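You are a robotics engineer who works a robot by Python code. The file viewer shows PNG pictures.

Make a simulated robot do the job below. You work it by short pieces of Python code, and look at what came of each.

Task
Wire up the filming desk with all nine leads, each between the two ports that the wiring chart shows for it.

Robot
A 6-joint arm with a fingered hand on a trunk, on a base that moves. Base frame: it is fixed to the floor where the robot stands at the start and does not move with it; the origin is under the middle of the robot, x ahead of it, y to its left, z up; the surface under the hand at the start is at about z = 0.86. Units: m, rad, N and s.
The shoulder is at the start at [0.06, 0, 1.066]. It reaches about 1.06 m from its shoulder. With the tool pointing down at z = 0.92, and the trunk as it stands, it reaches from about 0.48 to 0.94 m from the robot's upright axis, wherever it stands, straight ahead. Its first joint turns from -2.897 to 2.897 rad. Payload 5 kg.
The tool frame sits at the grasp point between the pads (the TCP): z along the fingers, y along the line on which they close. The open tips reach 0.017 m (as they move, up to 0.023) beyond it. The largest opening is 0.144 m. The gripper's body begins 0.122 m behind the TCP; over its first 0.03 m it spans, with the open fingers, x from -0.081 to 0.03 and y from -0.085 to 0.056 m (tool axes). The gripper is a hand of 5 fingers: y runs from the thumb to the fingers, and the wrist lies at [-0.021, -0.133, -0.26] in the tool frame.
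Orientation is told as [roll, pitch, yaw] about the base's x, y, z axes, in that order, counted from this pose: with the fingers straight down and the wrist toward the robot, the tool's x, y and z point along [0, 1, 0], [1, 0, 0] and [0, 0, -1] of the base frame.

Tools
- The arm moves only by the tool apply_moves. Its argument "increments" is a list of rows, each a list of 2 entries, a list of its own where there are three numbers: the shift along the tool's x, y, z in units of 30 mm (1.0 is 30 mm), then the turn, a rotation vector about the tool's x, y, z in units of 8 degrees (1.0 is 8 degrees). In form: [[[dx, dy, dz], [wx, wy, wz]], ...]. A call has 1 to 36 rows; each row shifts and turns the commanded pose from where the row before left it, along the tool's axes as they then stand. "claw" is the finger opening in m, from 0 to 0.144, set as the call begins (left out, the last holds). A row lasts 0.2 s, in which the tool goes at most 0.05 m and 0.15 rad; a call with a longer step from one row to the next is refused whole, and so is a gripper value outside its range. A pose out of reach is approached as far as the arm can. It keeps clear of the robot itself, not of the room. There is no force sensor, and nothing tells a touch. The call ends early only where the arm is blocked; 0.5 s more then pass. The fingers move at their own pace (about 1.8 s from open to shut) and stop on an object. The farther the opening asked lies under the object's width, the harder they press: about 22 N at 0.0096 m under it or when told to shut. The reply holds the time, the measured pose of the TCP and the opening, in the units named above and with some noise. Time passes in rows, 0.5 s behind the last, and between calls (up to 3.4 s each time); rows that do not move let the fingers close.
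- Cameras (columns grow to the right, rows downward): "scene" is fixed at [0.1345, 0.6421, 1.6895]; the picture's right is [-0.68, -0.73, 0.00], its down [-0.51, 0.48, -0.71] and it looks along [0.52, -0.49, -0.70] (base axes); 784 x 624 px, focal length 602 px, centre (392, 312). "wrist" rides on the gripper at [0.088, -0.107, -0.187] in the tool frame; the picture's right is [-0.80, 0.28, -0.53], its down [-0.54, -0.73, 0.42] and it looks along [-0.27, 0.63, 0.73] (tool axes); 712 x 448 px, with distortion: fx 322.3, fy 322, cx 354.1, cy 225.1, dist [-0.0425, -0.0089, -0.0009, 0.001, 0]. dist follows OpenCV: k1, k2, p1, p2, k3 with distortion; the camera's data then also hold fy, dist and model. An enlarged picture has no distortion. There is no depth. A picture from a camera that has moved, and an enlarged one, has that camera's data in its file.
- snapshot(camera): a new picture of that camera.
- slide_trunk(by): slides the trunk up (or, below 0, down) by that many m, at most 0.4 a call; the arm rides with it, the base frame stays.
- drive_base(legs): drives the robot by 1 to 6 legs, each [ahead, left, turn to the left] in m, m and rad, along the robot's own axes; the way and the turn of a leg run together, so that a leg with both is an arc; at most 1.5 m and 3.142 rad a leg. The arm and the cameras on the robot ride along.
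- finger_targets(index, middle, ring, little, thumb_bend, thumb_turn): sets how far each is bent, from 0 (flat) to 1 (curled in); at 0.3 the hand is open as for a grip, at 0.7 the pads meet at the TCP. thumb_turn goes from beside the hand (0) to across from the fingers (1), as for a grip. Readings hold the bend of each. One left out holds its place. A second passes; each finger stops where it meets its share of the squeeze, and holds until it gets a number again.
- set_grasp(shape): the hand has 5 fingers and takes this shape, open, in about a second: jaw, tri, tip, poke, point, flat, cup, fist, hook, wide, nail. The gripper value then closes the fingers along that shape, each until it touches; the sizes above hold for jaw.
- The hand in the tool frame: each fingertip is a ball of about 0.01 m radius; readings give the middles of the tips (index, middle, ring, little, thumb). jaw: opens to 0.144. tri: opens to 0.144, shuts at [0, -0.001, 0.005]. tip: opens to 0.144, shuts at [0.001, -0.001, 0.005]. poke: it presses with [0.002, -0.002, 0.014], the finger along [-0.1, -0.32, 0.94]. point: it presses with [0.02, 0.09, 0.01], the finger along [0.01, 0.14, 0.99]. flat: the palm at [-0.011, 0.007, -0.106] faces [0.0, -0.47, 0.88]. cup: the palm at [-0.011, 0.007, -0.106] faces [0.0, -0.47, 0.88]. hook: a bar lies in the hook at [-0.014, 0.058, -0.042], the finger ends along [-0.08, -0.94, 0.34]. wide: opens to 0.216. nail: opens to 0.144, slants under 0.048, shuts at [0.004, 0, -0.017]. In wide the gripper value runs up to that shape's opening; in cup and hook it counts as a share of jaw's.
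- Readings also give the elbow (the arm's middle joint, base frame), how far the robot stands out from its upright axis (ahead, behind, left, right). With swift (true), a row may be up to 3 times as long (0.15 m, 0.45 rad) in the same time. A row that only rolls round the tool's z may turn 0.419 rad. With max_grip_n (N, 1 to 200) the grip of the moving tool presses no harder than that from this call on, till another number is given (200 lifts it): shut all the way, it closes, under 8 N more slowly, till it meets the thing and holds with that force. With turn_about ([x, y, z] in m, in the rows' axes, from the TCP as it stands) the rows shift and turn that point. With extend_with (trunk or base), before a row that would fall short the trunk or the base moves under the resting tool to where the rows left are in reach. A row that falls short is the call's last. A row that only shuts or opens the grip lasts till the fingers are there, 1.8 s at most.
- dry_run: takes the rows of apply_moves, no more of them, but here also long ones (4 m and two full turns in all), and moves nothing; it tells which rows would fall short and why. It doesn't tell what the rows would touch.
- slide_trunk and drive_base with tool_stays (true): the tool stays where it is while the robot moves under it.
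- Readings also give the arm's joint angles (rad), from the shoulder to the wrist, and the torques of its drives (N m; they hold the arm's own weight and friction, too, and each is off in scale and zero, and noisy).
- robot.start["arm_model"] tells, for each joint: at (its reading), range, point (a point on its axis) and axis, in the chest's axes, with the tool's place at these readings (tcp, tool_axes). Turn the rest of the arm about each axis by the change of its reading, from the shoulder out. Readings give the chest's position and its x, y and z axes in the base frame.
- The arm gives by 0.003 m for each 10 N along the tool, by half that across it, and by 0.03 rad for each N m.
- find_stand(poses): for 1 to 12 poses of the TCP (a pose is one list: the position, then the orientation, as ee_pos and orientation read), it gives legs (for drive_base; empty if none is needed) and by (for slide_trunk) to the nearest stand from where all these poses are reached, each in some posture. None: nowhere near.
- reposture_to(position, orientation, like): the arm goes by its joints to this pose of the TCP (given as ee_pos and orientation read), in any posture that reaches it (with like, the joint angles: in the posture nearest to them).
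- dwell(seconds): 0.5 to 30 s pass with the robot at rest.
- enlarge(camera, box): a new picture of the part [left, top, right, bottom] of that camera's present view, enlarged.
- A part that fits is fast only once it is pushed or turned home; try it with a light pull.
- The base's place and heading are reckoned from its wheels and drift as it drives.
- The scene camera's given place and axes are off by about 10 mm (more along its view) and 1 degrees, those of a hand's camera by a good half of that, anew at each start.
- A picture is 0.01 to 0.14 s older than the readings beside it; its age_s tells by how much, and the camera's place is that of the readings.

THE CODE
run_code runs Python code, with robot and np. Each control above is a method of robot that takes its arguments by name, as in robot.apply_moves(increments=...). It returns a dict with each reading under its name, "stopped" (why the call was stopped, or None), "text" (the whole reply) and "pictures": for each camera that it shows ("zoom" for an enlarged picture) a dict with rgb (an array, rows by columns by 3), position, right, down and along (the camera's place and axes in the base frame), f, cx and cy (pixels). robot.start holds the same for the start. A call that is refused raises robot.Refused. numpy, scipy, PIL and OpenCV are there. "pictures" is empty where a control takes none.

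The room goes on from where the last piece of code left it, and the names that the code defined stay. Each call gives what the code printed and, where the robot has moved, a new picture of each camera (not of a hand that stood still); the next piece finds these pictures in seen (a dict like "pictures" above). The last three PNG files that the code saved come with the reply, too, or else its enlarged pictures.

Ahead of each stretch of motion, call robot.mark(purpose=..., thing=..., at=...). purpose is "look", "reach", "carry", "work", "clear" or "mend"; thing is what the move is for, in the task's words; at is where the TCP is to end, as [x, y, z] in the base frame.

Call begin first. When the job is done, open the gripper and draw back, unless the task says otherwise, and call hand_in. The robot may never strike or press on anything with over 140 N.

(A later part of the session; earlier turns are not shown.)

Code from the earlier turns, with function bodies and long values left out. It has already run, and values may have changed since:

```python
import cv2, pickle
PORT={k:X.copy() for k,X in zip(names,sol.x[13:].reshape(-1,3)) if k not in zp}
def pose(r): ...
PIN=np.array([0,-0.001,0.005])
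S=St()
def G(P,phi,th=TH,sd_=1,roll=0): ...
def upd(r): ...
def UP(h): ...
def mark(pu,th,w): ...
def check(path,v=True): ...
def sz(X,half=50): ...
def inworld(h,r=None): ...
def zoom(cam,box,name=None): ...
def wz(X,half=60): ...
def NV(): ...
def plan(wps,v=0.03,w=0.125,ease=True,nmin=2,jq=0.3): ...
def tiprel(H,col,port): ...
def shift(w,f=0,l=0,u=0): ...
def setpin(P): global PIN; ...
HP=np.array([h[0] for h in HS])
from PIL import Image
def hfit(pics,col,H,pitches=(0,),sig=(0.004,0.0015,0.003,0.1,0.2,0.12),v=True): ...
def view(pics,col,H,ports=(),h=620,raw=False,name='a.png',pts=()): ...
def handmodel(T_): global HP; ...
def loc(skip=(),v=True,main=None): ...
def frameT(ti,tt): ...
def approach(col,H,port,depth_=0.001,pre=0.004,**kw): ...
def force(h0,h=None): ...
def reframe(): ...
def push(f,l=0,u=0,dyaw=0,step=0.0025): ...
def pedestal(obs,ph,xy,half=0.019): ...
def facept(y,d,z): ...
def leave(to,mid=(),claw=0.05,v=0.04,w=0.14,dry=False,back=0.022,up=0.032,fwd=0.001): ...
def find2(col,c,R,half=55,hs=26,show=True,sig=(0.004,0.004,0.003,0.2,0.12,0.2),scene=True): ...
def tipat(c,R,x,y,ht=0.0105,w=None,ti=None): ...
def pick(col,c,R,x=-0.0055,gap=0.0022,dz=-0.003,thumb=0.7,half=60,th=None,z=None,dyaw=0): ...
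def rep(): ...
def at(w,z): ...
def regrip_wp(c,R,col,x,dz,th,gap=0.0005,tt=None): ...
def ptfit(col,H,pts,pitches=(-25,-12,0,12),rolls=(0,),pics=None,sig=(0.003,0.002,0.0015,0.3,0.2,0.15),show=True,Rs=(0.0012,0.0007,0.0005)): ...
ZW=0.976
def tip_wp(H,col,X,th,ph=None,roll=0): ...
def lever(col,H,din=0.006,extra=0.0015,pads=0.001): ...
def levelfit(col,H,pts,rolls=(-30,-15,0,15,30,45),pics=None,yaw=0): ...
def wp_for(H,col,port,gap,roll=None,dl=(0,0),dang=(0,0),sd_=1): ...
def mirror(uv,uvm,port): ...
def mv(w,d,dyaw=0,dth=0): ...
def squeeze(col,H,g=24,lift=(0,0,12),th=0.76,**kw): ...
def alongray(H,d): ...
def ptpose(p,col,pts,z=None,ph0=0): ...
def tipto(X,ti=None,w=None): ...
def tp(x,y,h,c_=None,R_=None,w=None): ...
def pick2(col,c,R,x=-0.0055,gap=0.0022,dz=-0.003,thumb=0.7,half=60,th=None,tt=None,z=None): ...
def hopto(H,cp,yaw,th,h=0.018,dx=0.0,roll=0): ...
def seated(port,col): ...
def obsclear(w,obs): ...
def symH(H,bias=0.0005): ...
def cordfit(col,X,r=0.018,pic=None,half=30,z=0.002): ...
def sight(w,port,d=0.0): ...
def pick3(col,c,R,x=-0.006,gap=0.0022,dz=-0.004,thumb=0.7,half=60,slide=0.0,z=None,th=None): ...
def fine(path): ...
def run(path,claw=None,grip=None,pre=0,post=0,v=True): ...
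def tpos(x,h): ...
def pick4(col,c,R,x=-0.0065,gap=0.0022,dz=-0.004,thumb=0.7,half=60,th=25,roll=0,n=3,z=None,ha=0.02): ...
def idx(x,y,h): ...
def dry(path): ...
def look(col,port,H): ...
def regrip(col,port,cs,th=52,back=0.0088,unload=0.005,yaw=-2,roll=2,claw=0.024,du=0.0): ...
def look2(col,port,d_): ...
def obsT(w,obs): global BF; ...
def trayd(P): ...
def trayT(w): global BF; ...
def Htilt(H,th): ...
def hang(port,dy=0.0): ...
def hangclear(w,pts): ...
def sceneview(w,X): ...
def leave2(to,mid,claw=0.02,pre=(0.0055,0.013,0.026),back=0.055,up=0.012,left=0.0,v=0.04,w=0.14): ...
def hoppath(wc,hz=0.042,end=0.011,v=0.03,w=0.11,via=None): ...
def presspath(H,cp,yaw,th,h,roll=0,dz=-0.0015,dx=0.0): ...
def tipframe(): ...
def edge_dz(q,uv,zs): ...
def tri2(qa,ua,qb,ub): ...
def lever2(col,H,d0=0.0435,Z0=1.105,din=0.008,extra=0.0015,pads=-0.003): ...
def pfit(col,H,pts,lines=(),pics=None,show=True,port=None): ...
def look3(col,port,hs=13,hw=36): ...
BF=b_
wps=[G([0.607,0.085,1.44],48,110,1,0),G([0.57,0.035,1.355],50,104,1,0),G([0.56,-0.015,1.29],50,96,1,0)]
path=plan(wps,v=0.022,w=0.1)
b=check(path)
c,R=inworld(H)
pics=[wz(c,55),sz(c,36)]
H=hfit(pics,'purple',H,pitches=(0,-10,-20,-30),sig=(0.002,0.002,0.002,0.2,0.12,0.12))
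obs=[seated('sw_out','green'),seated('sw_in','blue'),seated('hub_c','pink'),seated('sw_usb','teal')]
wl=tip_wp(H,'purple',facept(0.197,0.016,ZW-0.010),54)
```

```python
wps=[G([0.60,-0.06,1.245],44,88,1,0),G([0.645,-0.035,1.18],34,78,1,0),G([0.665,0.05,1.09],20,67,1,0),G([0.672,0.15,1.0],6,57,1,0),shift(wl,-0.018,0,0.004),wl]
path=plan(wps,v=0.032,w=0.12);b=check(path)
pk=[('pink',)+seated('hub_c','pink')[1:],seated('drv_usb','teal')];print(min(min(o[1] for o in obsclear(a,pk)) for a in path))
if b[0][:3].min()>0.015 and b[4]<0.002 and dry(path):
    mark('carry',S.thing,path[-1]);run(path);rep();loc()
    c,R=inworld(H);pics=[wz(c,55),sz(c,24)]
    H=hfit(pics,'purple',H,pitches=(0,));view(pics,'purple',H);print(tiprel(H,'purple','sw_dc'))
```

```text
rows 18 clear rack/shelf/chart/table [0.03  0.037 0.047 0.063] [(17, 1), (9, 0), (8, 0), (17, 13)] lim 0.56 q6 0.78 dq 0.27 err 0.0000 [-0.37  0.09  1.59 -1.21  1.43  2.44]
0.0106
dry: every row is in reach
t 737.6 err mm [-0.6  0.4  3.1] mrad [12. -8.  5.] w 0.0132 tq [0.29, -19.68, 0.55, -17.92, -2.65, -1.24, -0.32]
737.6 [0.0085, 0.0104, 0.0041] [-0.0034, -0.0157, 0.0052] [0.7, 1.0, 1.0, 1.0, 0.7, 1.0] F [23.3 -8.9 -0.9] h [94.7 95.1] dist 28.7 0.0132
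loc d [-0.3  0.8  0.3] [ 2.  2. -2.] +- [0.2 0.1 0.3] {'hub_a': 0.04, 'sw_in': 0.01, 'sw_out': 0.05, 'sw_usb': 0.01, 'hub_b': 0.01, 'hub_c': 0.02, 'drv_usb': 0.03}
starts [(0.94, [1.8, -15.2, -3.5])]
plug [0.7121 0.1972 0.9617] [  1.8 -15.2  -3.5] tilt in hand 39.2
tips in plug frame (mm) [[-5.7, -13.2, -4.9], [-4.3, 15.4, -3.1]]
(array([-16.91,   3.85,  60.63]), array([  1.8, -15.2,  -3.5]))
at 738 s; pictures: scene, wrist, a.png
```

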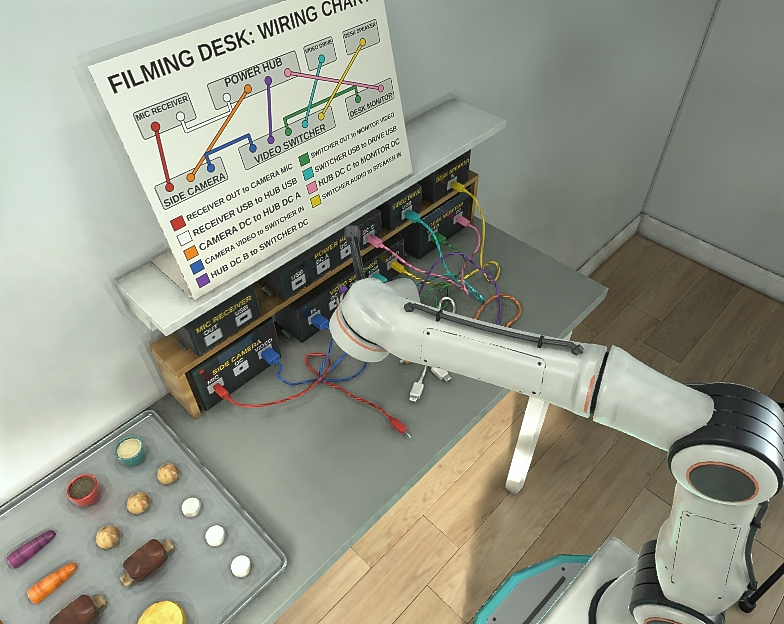

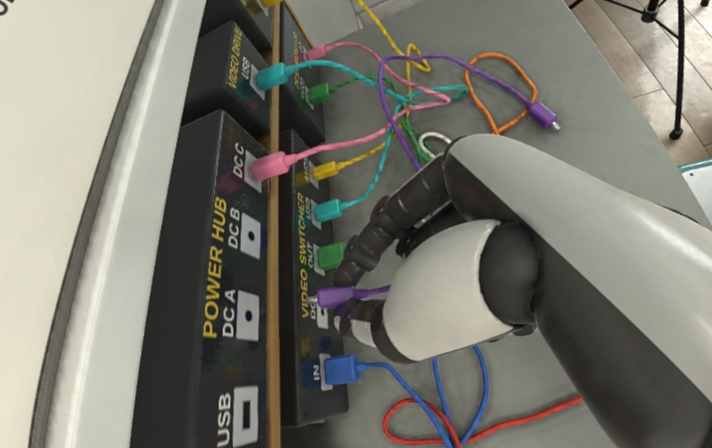

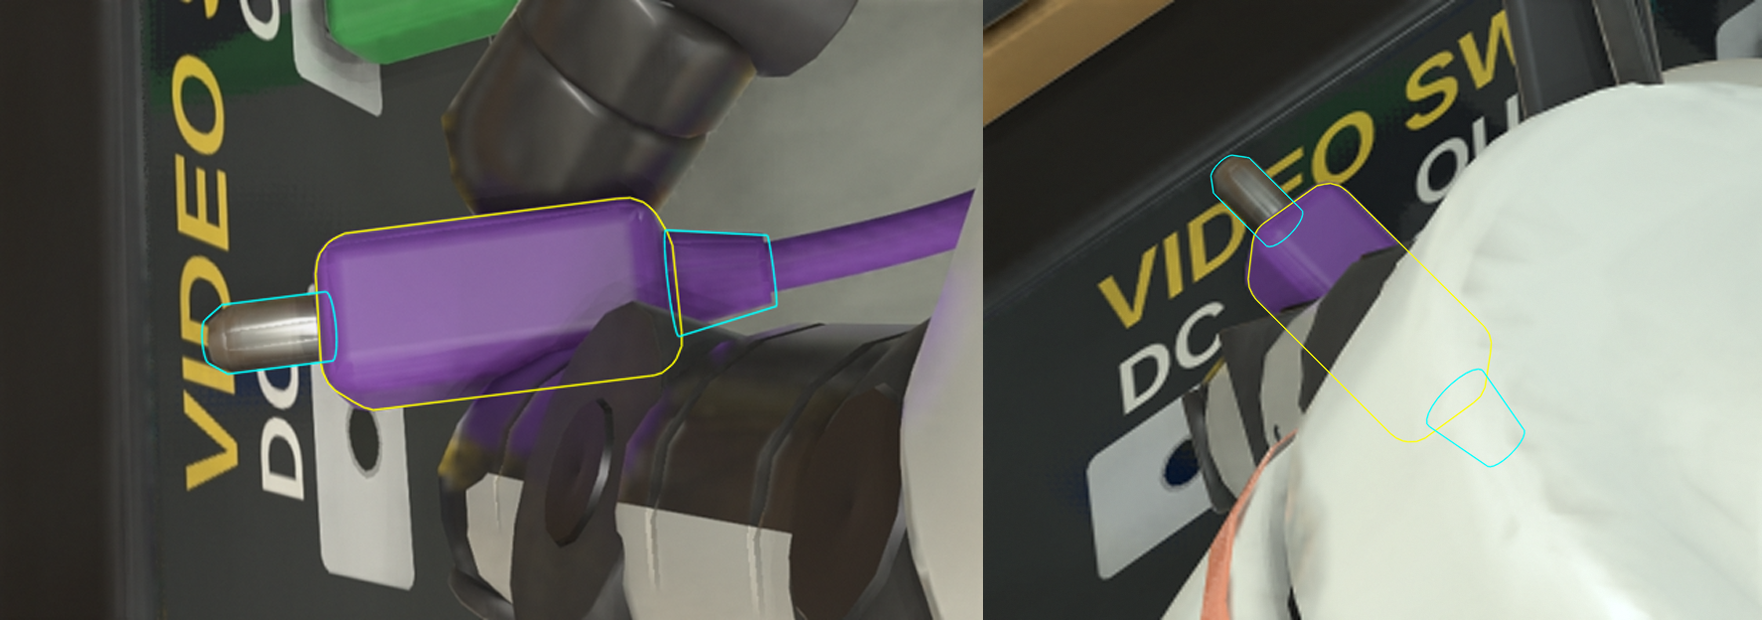

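```python
mark('work',S.thing,shift(S.w,0.02,0,0.012))
r=lever('purple',H,pads=-0.004);rep();loc(v=False)
H2=Htilt(H,53);c,R=inworld(H2);pics=[wz(c,55),sz(c,24)]
H2=hfit(pics,'purple',H2,pitches=(0,-5));view(pics,'purple',H2)
```

```text
in 22.9 back 2.4 up 14.3
rows 8 clear rack/shelf/chart/table [0.007 0.048 0.068 0.063] [(2, 1), (7, 7), (7, 7), (0, 13)] lim 0.57 q6 1.43 dq 0.04 err 0.0000 [-0.35  0.15  1.49 -1.21  1.46  2.38]
t 739.5 err mm [-1.6 -1.3  2.1] mrad [10. -7.  5.] w 0.0094 tq [0.15, -20.31, 1.26, -18.06, -2.73, -1.34, -0.27]
739.5 [0.0092, 0.0096, 0.0041] [-0.0031, -0.0122, 0.0039] [0.71, 1.0, 1.0, 1.0, 0.7, 1.0] F [-0.1  0.2  0.6] h [108.8 108. ] dist 25.0 0.0094
starts [(0.86, [2.9, 5.1, -4.5]), (0.86, [3.0, 4.8, -4.4])]
plug [0.7326 0.197  0.9719] [ 3.   4.8 -4.4] tilt in hand 59.2
tips in plug frame (mm) [[-4.3, -14.0, -2.4], [-4.7, 11.0, -1.2]]
at 745 s; pictures: scene, wrist, a.png
```

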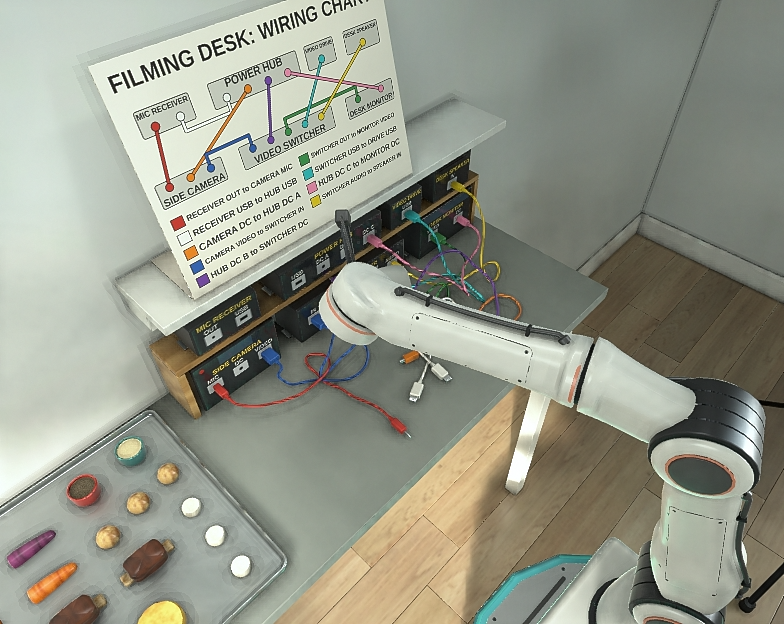

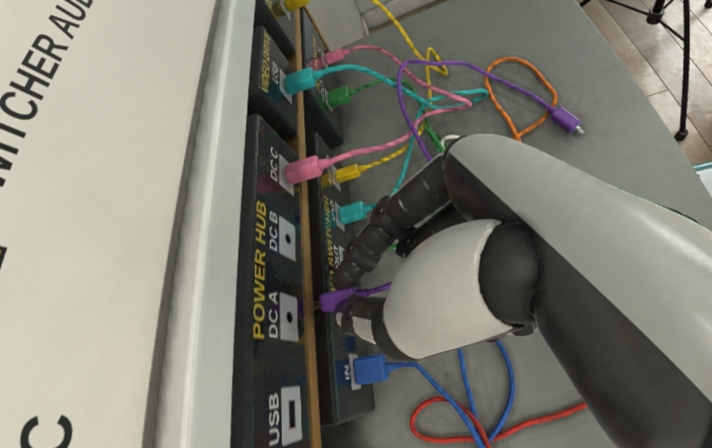

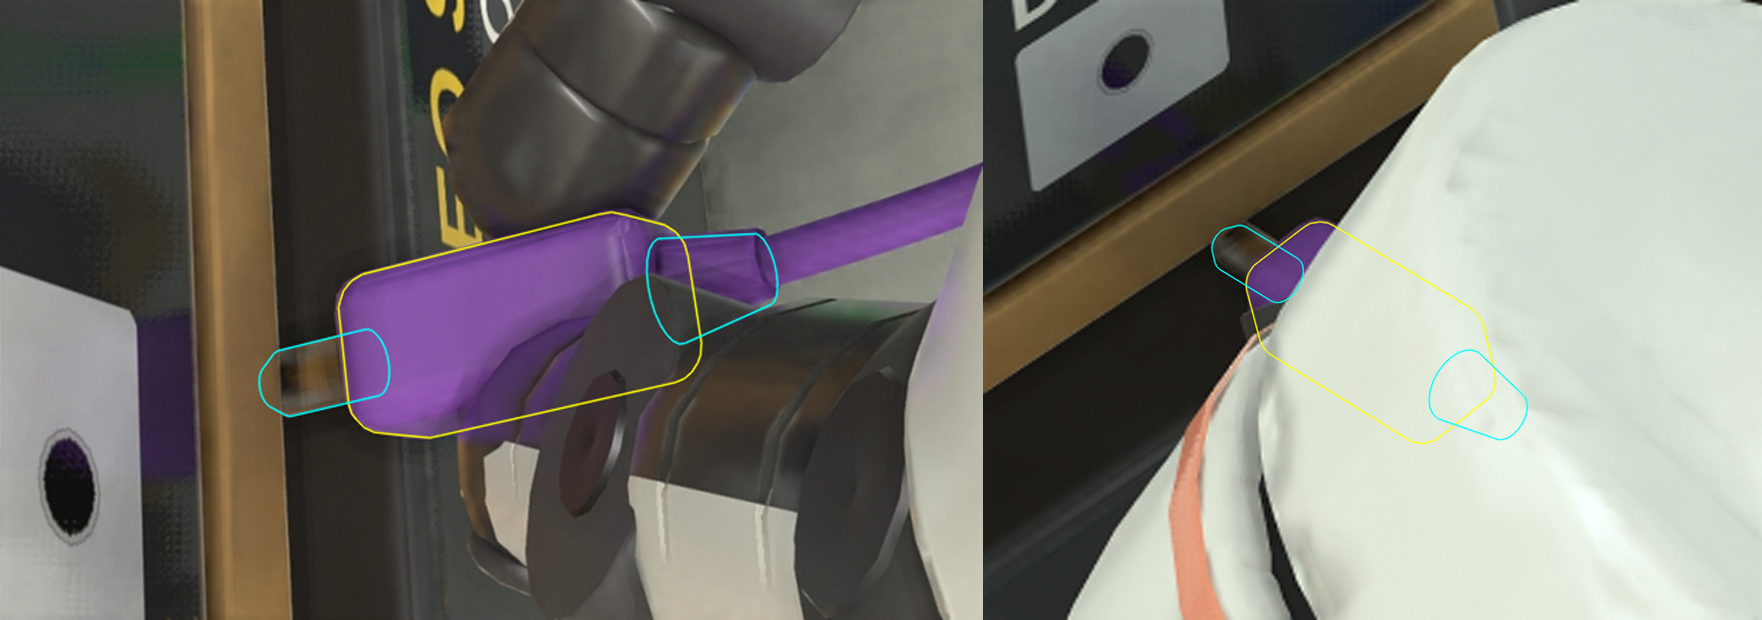

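```python
reframe();H=Htilt(H2,53);S.hroll=0
ws=wp_for(H,'purple','sw_dc',0.013);print(ws,obsclear(ws,obs))
path=[shift(S.w,-0.001,0,-0.004)];w0=S.w.copy();S.w=path[0];path+=plan([shift(w0,-0.016,0,-0.014),shift(ws,-0.004,0,0.02),ws],v=0.02);S.w=w0;b=check(path)
if dry(path):
    mark('carry',S.thing,ws);run(path);rep();loc(main='sw_dc')
    c,R=inworld(H);pics=[wz(c+0.008*NV(),55),sz(c+0.008*NV(),24)]
    H=hfit(pics,'purple',H,pitches=(0,-5,5));view(pics,'purple',H,['sw_dc']);print(tiprel(H,'purple','sw_dc'))
```

```text
[ 0.7109  0.1915  0.9056  3.4592 53.      1.      0.    ] [('green', 0.0122, 3), ('blue', 0.0125, 5), ('pink', 0.0745, 4), ('teal', 0.0501, 3)]
rows 7 clear rack/shelf/chart/table [0.012 0.051 0.071 0.018] [(0, 0), (0, 7), (0, 7), (6, 13)] lim 0.48 q6 1.33 dq 0.06 err 0.0000 [-0.34  0.11  1.67 -1.16  1.33  2.53]
dry: every row is in reach
t 750.7 err mm [-0.7  1.6  2.7] mrad [13. -6.  6.] w 0.0102 tq [-0.14, -20.25, 0.74, -17.37, -2.53, -0.95, -0.39]
750.7 [0.009, 0.01, 0.0041] [-0.0031, -0.0122, 0.0039] [0.71, 1.0, 1.0, 1.0, 0.7, 1.0] F [-2.   0.4  0.3] h [46.7 47.3] dist 25.3 0.0102
loc d [-0.8 -1.5  0.5] [ 2.  3. -2.] +- [0.1 0.1 0.2] {'hub_a': 0.05, 'sw_in': 0.08, 'sw_dc': 0.03, 'sw_out': 0.05, 'sw_usb': 0.05, 'sw_aud': 0.13, 'hub_b': 0.05, 'hub_c': 0.07, 'drv_usb': 0.1}
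starts [(0.86, [2.2, -3.1, -2.0]), (0.86, [2.2, -3.2, -2.0]), (0.86, [2.0, -2.0, -2.4])]
plug [0.7137 0.1938 0.9106] [ 2.2 -3.2 -2. ] tilt in hand 50.1
tips in plug frame (mm) [[-4.4, -14.6, -2.5], [-4.8, 10.7, -0.9]]
(array([-14.68,   0.47,   4.55]), array([ 2.2, -3.2, -2. ]))
at 756 s; pictures: scene, wrist, a.png
```

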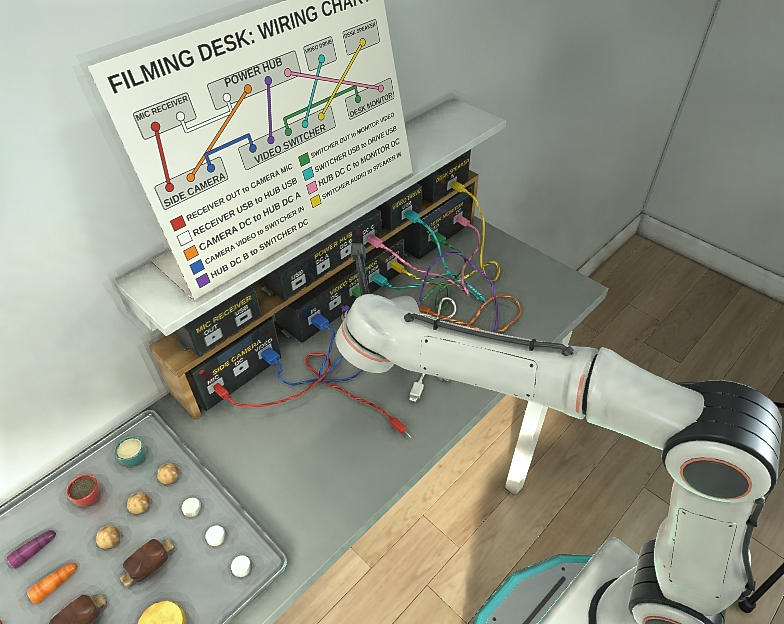

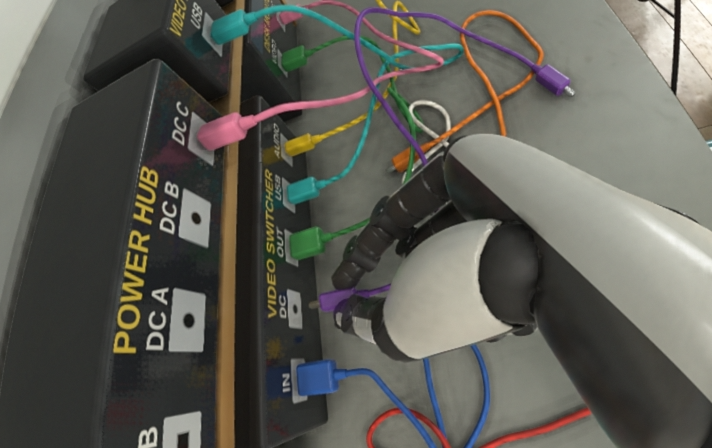

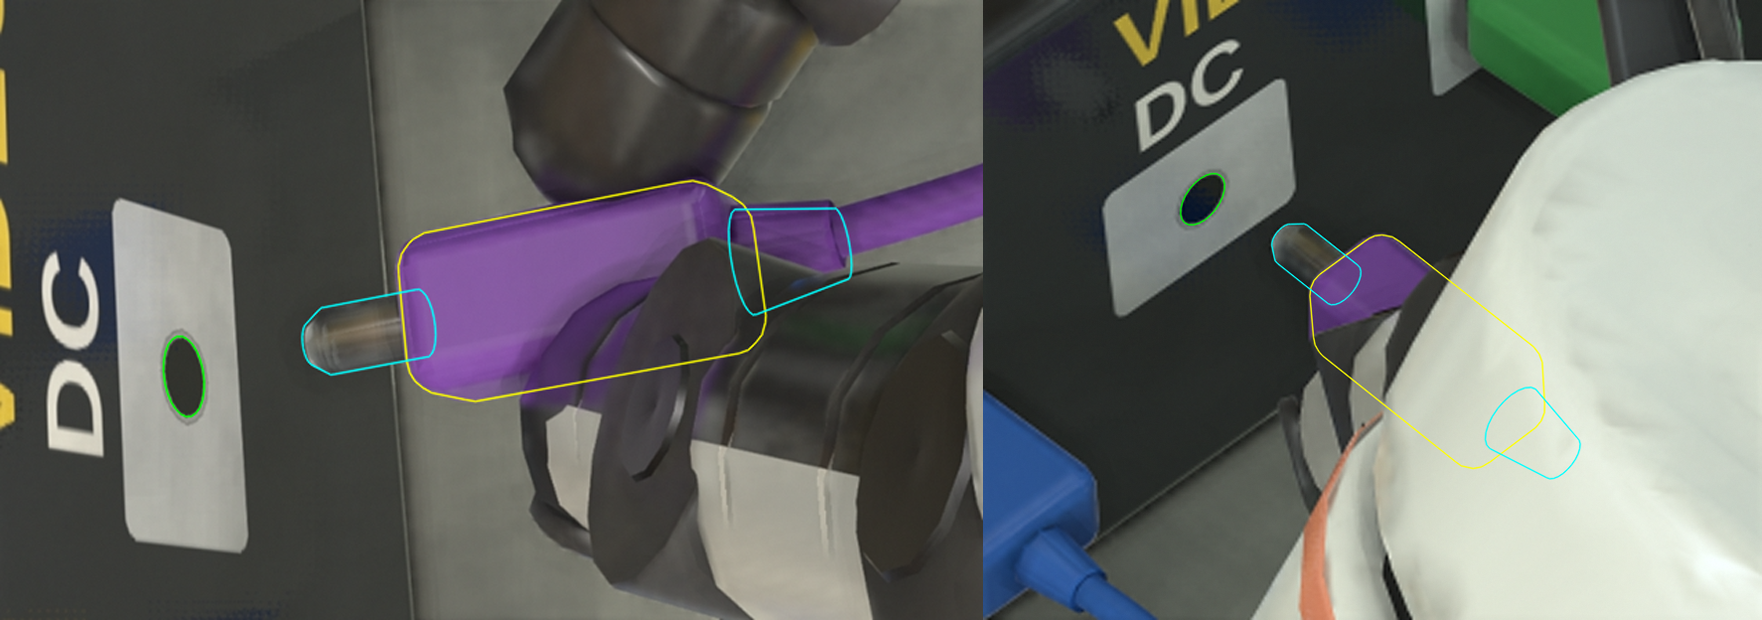

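```python
mark('work',S.thing,wp_for(H,'purple','sw_dc',-0.01));S.roll=-2
approach('purple',H,'sw_dc',-0.0015);h1=S.last;loc(main='sw_dc')
X=PORT['sw_dc']-0.012*NV();pics=[wz(X,44),sz(X,20)]
H=hfit(pics,'purple',H,pitches=(0,4),sig=(0.002,0.001,0.0015,0.1,0.1,0.06));view(pics,'purple',H,['sw_dc']);print(tiprel(H,'purple','sw_dc'))
```

```text
rows 4 clear rack/shelf/chart/table [0.016 0.045 0.054 0.019] [(3, 0), (3, 18), (3, 18), (0, 13)] lim 0.54 q6 1.38 dq 0.07 err 0.0000 [-0.33  0.17  1.58 -1.15  1.4   2.43]
t 757.4 err mm [-1.1  2.2  2.7] mrad [10. -7.  9.] w 0.0102 tq [-0.6, -20.74, 1.08, -18.4, -2.6, -0.92, -0.34]
loc d [ 0.6 -1.2  1. ] [4. 1. 0.] +- [0.1 0.1 0.2] {'hub_a': 0.06, 'sw_in': 0.03, 'sw_dc': 0.0, 'sw_out': 0.04, 'sw_usb': 0.05, 'sw_aud': 0.04, 'hub_b': 0.03, 'hub_c': 0.04}
starts [(0.88, [2.8, -0.8, -2.4]), (0.88, [2.4, 0.9, -2.4])]
plug [0.728  0.1946 0.908 ] [ 2.4  0.9 -2.4] tilt in hand 51.1
tips in plug frame (mm) [[-4.5, -14.6, -2.5], [-5.0, 10.6, -1.2]]
(array([-0.26,  0.81,  0.3 ]), array([ 2.4,  0.9, -2.4]))
at 762 s; pictures: scene, wrist, a.png
```

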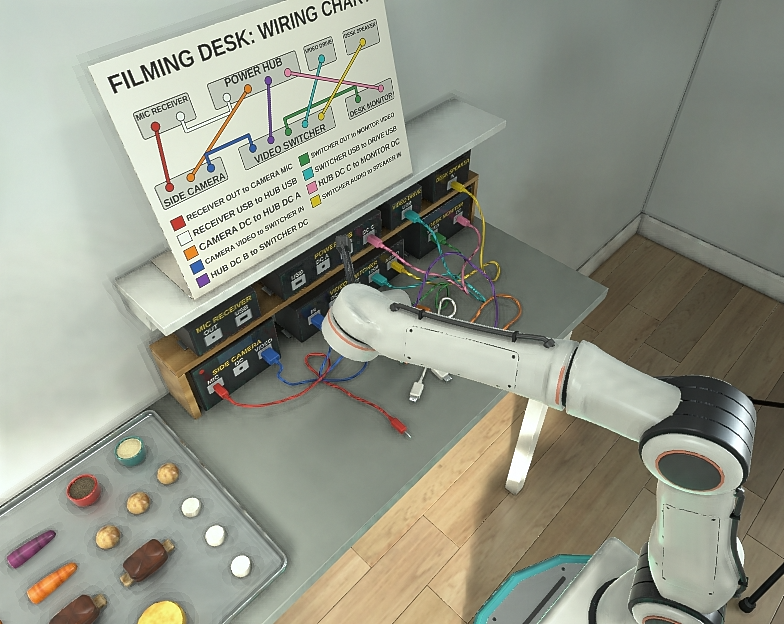

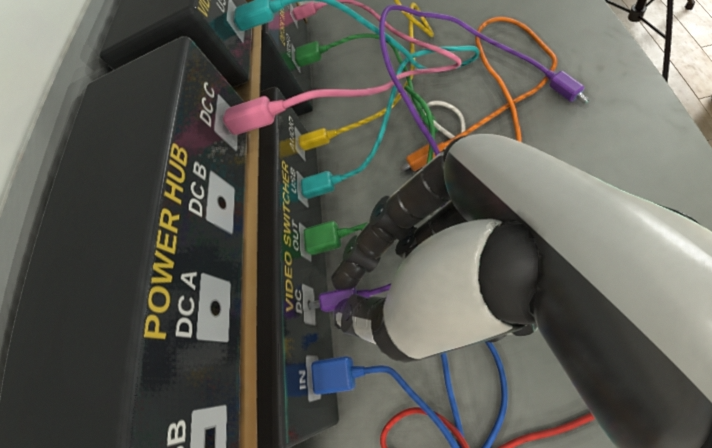

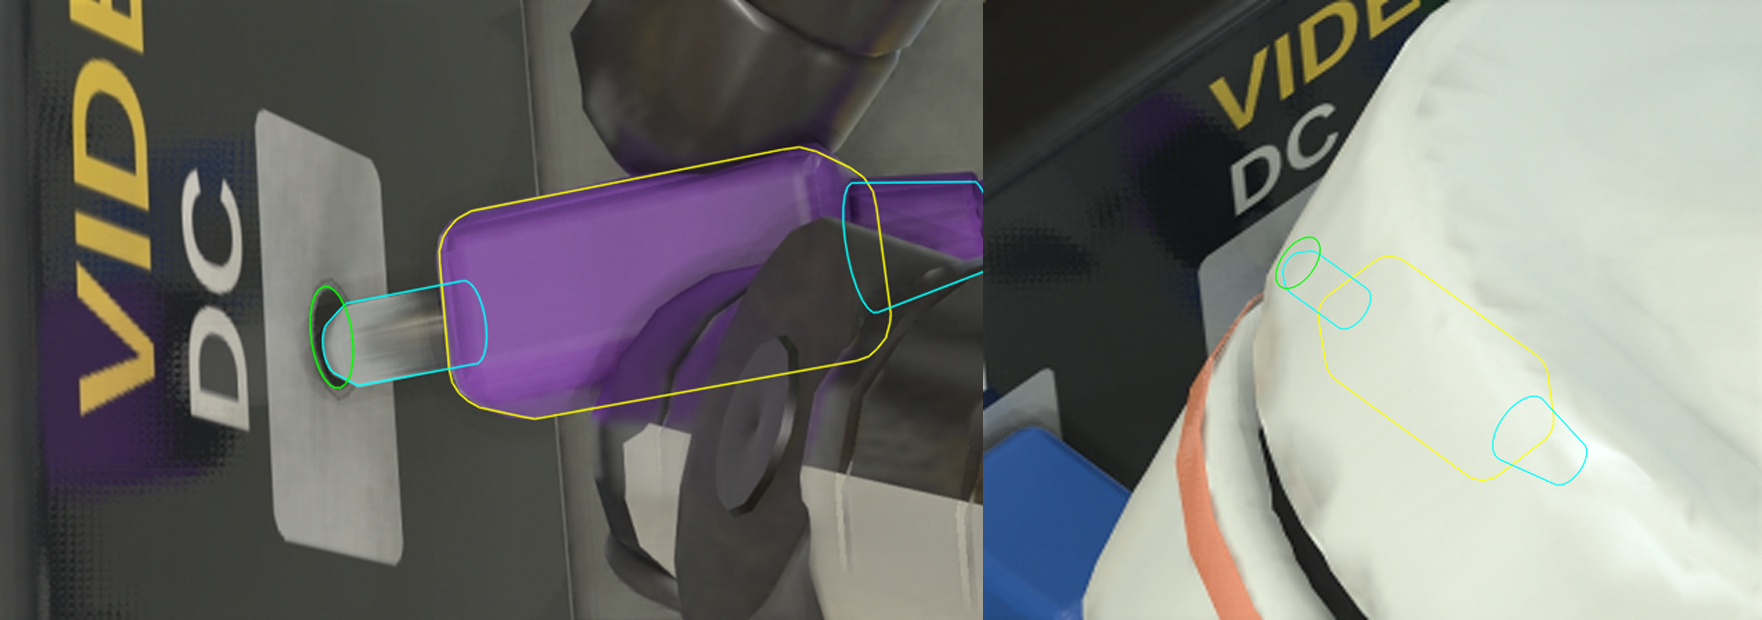

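```python
push(0.010,l=-0.0006,u=-0.0004);rep();Hs=look('purple','sw_dc',H)
```

```text
t 767.4 err mm [-4.4  0.2  2.9] mrad [11. -3.  5.] w 0.0103 tq [-0.37, -20.18, 0.41, -19.73, -3.11, -2.59, -0.28]
force F,L,U [ 8.3  0.2 -0.4] [ 0.2 -0.6 -0.7  0.3  0.  -0.1 -0. ]
767.4 [0.009, 0.01, 0.0041] [-0.0046, -0.0111, 0.0038] [0.71, 1.0, 1.0, 1.0, 0.7, 1.0] F [5.4 1.1 1.3] h [43.8 42.6] dist 25.1 0.0103
in by 4.1 of 10.0 L,U [-0.12  0.13] yaw 1.8 pitch -1.2 roll -3.7 score 0.84 lag [-4.9 -0.   3.8]
tips in plug frame (mm) [[-3.8, -14.5, -2.0], [-4.8, 10.5, -1.5]]
at 767 s; pictures: scene, wrist, a.png
```

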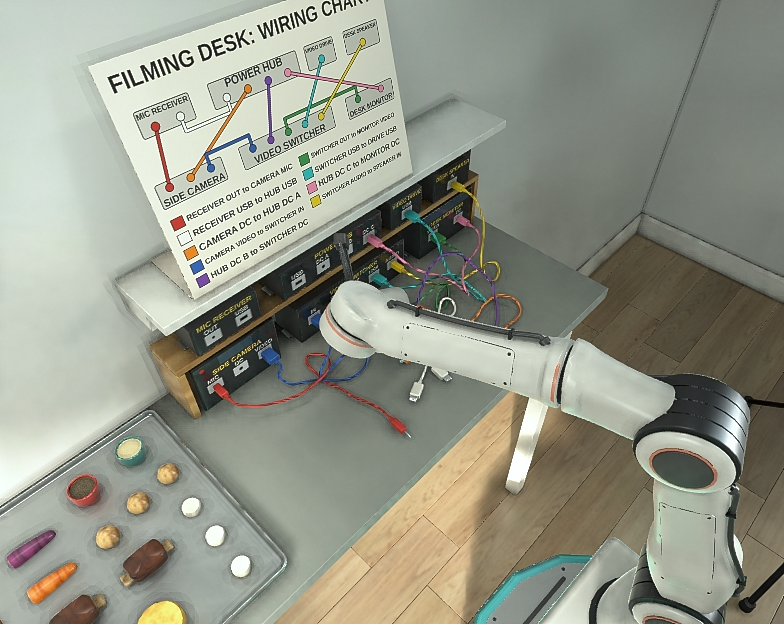

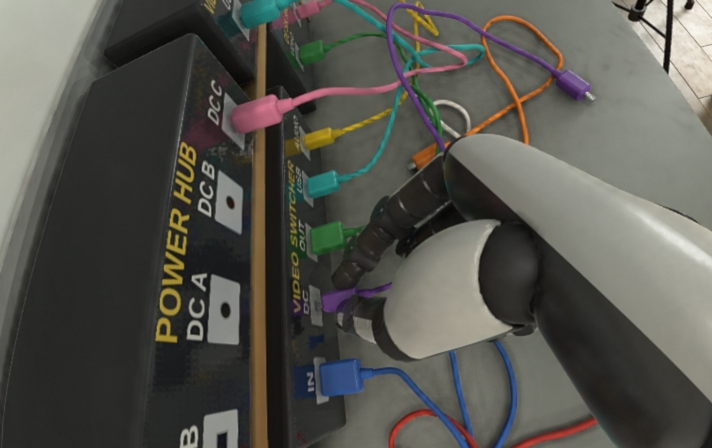

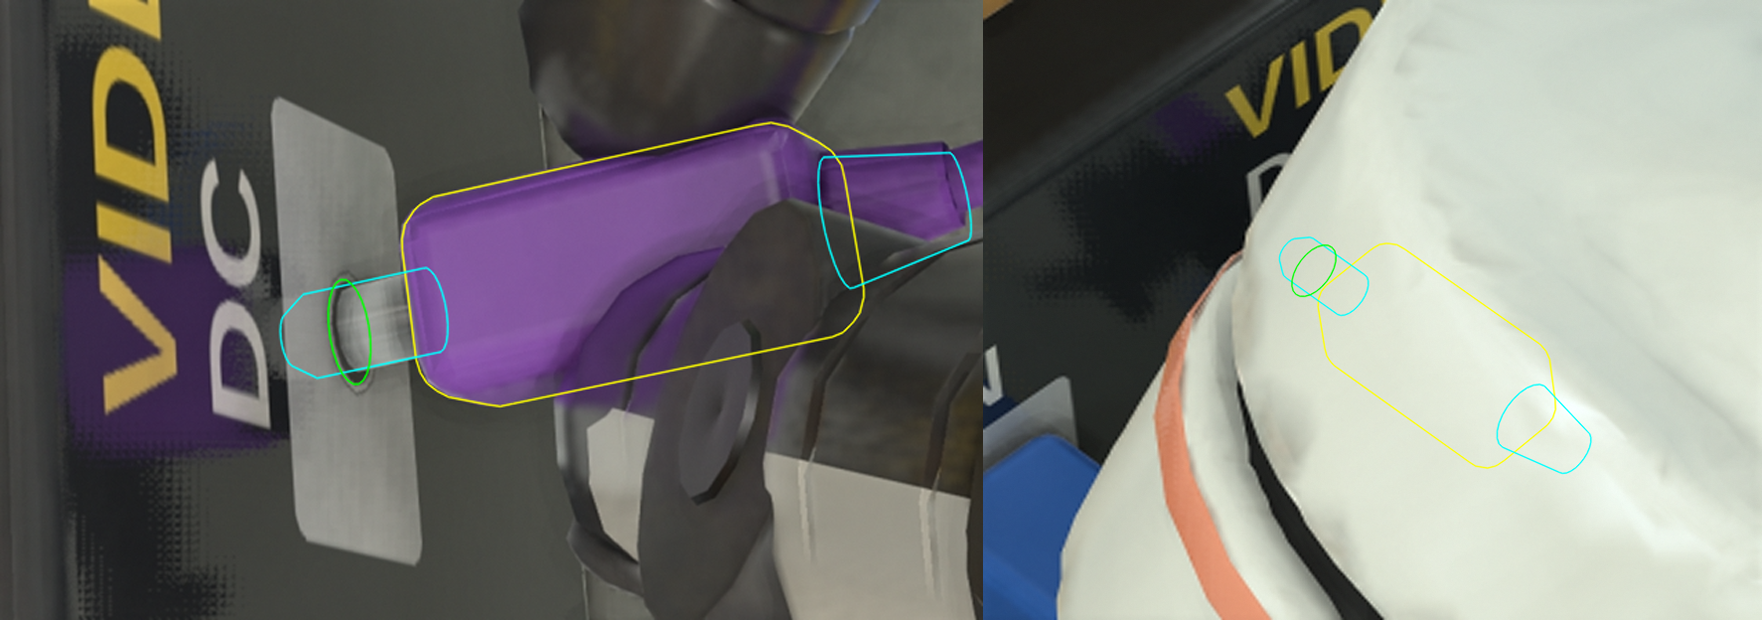

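```python
push(0.005,l=0.0008,dyaw=-1.5);rep();Hs=look('purple','sw_dc',H)
```

```text
t 768.1 err mm [-7.3  1.2  4.1] mrad [13. -0. 12.] w 0.0101 tq [-1.79, -19.7, 1.11, -20.05, -3.35, -3.25, -0.21]
force F,L,U [11.   1.2 -0.2] [-0.6 -0.3  0.   0.8 -0.1 -0.   0. ]
768.1 [0.009, 0.01, 0.0041] [-0.0063, -0.0102, 0.0042] [0.7, 1.0, 1.0, 1.0, 0.7, 1.0] F [8.2 2.1 1.5] h [44.9 42.1] dist 25.3 0.0101
in by 5.0 of 10.0 L,U [-0.09  0.1 ] yaw 1.1 pitch -0.9 roll -5.3 score 0.80 lag [-6.9 -0.1  4.5]
tips in plug frame (mm) [[-1.7, -14.1, -1.8], [-3.4, 11.2, -2.2]]
at 768 s; pictures: scene, wrist, a.png
```

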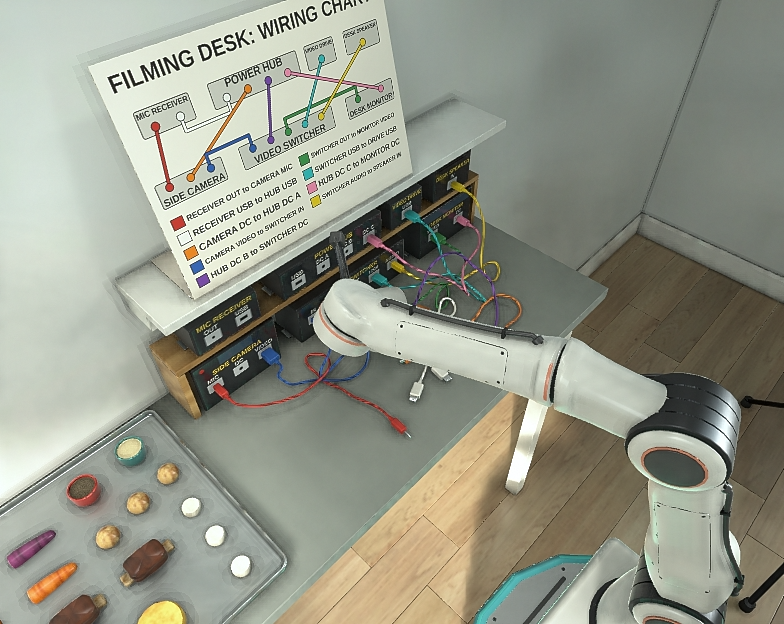

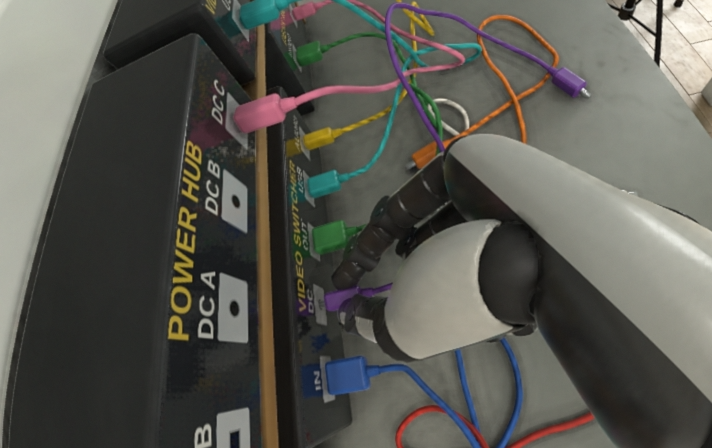

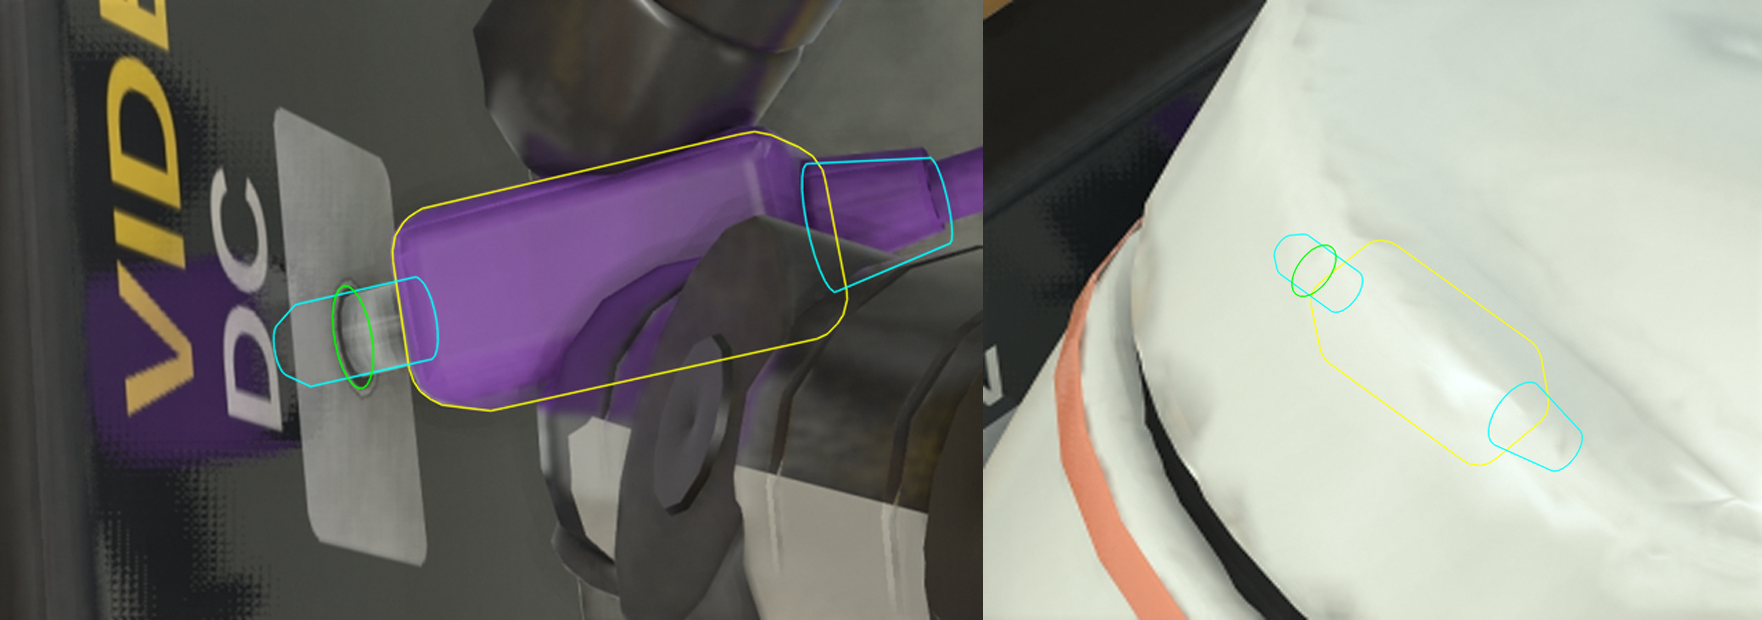

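```python
run([shift(S.w,-0.002),shift(S.w,-0.004)],grip=32)
r=robot.finger_targets(index=0.75,thumb_bend=0.73);upd(r);rep();print(force(h1));Hs=look('purple','sw_dc',H)
```

```text
t 768.9 err mm [-1.2  1.5  2.5] mrad [11.  1.  8.] w 0.0099 tq [0.93, -22.01, 0.95, -17.71, -2.6, -1.0, -0.24]
769.9 [0.0123, 0.0135, 0.0038] [0.0021, -0.0103, 0.0024] [0.7, 1.0, 1.0, 1.0, 0.69, 1.0] F [-5.  -3.4  1.4] h [44.6 47.4] dist 25.9 0.01
(array([-2.2, -4.4, -0.3]), array([-0. , -0.7, -0.2,  0.7, -0. , -0.1,  0. ]))
in by 4.5 of 10.0 L,U [-0.06  0.01] yaw 4.0 pitch 1.1 roll 4.7 score 0.62 lag [-0.6  2.8  3.1]
tips in plug frame (mm) [[0.6, -15.1, -0.3], [3.2, 10.7, 0.5]]
at 770 s; pictures: scene, wrist, a.png
```

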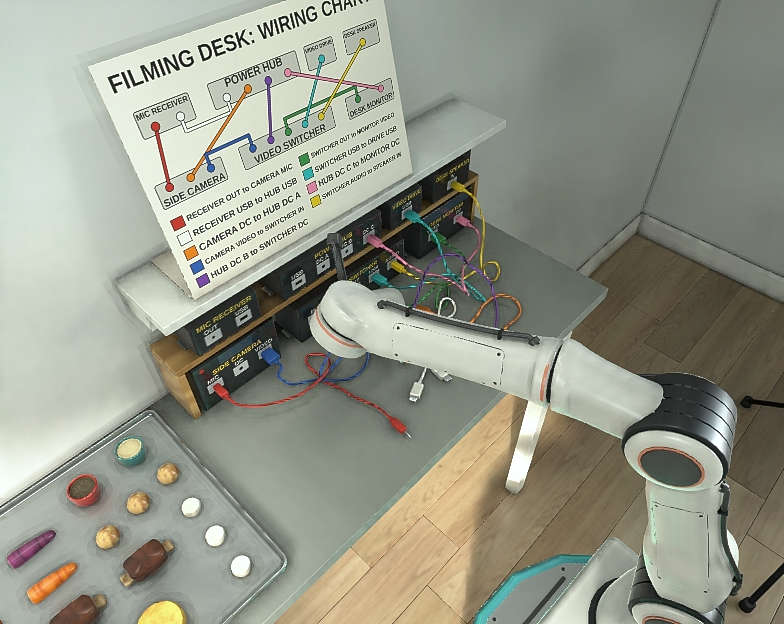

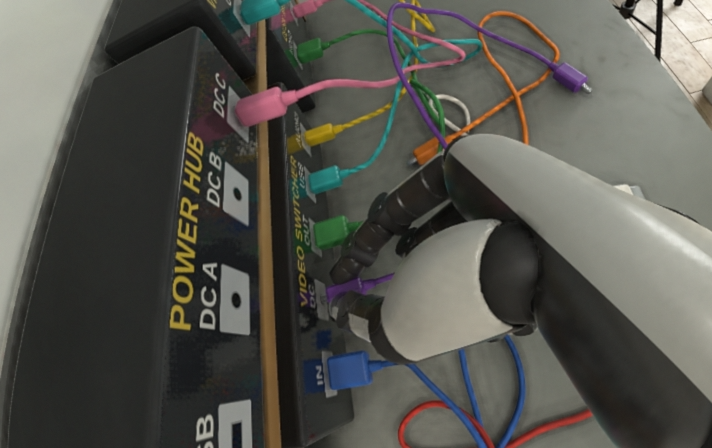

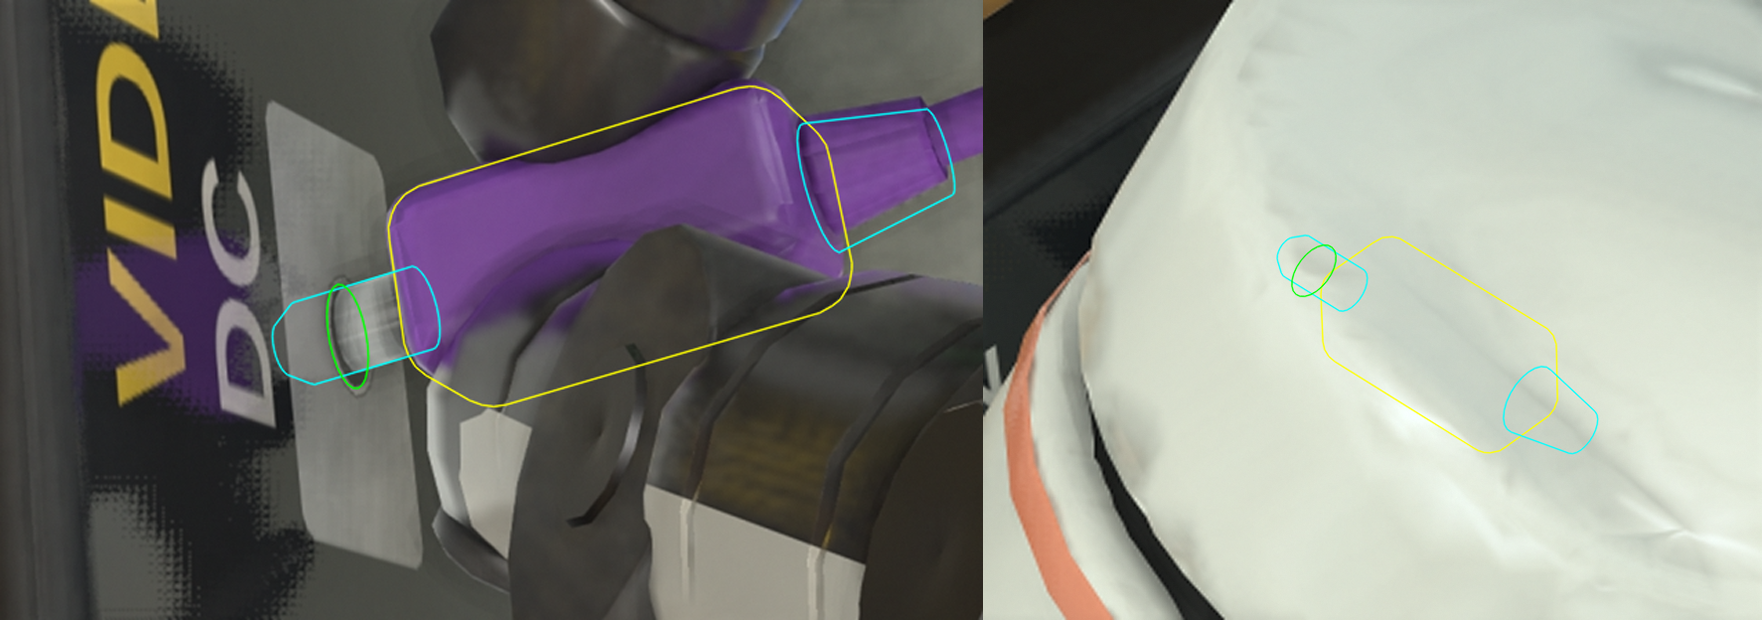

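```python
cs=PORT['sw_dc']-(0.024-0.0045)*NV()
b_,pn_,hp_,w_=BF.copy(),PIN.copy(),HP.copy(),S.w.copy()
frameT([0.0005,0.0125,0.0057],[0.001,-0.015,0.0045]);handmodel(False);print(S.w)
for th,yaw,roll in((50,-2,2),(50,0,6),(46,0,6),(50,2,8),(50,2,12)):
    P=PORT['sw_dc']+((cs-PORT['sw_dc'])@NV()-0.0088)*NV();wr=G(P,yaw,th,1,roll);print(th,yaw,roll,obsclear(wr,obs[:2]),obsclear(shift(wr,0.0065),obs[:2]));check([wr])
BF=b_;setpin(pn_);HP[:]=hp_;S.w=w_
```

```text
[  0.7345   0.1931   0.9    -16.9084  46.7679   1.      23.4485]
50 -2 2 [('green', 0.0076, 9), ('blue', 0.0043, 5)] [('green', 0.006, 9), ('blue', 0.0043, 5)]
rows 1 clear rack/shelf/chart/table [0.015 0.057 0.066 0.033] [(0, 1), (0, 18), (0, 18), (0, 13)] lim 0.62 q6 1.35 dq 0.34 err 0.0000 [-0.4   0.14  1.72 -1.49  1.35  2.38]
50 0 6 [('green', 0.0033, 9), ('blue', 0.0077, 5)] [('green', 0.0019, 9), ('blue', 0.0077, 5)]
rows 1 clear rack/shelf/chart/table [0.016 0.062 0.07  0.031] [(0, 1), (0, 18), (0, 18), (0, 13)] lim 0.62 q6 1.25 dq 0.25 err 0.0000 [-0.37  0.11  1.74 -1.4   1.25  2.39]
46 0 6 [('green', 0.0057, 9), ('blue', 0.0085, 1)] [('green', 0.0049, 9), ('blue', 0.0083, 1)]
rows 1 clear rack/shelf/chart/table [0.016 0.049 0.058 0.037] [(0, 1), (0, 18), (0, 18), (0, 13)] lim 0.75 q6 1.30 dq 0.19 err 0.0000 [-0.36  0.13  1.68 -1.34  1.3   2.26]
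50 2 8 [('green', 0.0007, 9), ('blue', 0.0087, 1)] [('green', -0.0003, 9), ('blue', 0.0083, 1)]
rows 1 clear rack/shelf/chart/table [0.017 0.066 0.074 0.03 ] [(0, 1), (0, 18), (0, 18), (0, 13)] lim 0.63 q6 1.18 dq 0.23 err 0.0000 [-0.35  0.08  1.76 -1.34  1.18  2.38]
50 2 12 [('green', -0.0025, 9), ('blue', 0.0089, 1)] [('green', -0.0037, 9), ('blue', 0.0085, 1)]
rows 1 clear rack/shelf/chart/table [0.017 0.067 0.076 0.028] [(0, 1), (0, 18), (0, 18), (0, 13)] lim 0.64 q6 1.14 dq 0.28 err 0.0000 [-0.32  0.07  1.76 -1.26  1.14  2.37]
at 770 s; pictures: none, as the robot has not moved
```

```python
mark('mend',S.thing,shift(S.w,-0.01))
def regrip2(col,port,cs,th=48,back=0.0088,yaw=-1,roll=4,claw=0.024,du=0.0):
    frameT([0.0005,0.0125,0.0057],[0.001,-0.015,0.0045]);handmodel(False)
    P=PORT[port]+((cs-PORT[port])@NV()-back)*NV()+UP(du);wr=G(P,yaw,th,1,roll)
    e=pose(S.last)[0]-S.p;wr[:3]-=np.array([0,0,0.7])*e
    path=[S.w]*2+[S.w+(wr-S.w)*f for f in(0.3,0.7,1)];check(path)
    return run(path,claw=claw,grip=10)
regrip2('purple','sw_dc',cs);rep();Hs=look('purple','sw_dc',H)
```

```text
rows 5 clear rack/shelf/chart/table [-0.     0.033  0.041  0.02 ] [(0, 1), (0, 18), (0, 18), (0, 13)] lim 0.57 q6 1.32 dq 0.10 err 0.0000 [-0.38  0.13  1.71 -1.41  1.32  2.33]
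t 771.9 err mm [-2.   0.1  2.3] mrad [16. -3. 10.] w 0.0235 tq [-0.47, -19.57, 0.29, -18.02, -3.09, -0.67, -0.41]
771.9 [0.0005, 0.0223, 0.0063] [0.0003, -0.0233, 0.0042] [0.62, 0.93, 0.95, 0.96, 0.63, 1.0] F [-2.5 -0.7  1.5] h [44.3 47.5] dist 45.6 0.0235
in by 4.6 of 10.0 L,U [-0.    0.15] yaw 1.4 pitch -1.3 roll 6.2 score 0.63 lag [-1.2  0.2  3.4]
tips in plug frame (mm) [[-11.9, -22.3, 2.1], [-8.8, 23.3, 0.8]]
at 772 s; pictures: scene, wrist, a.png
```

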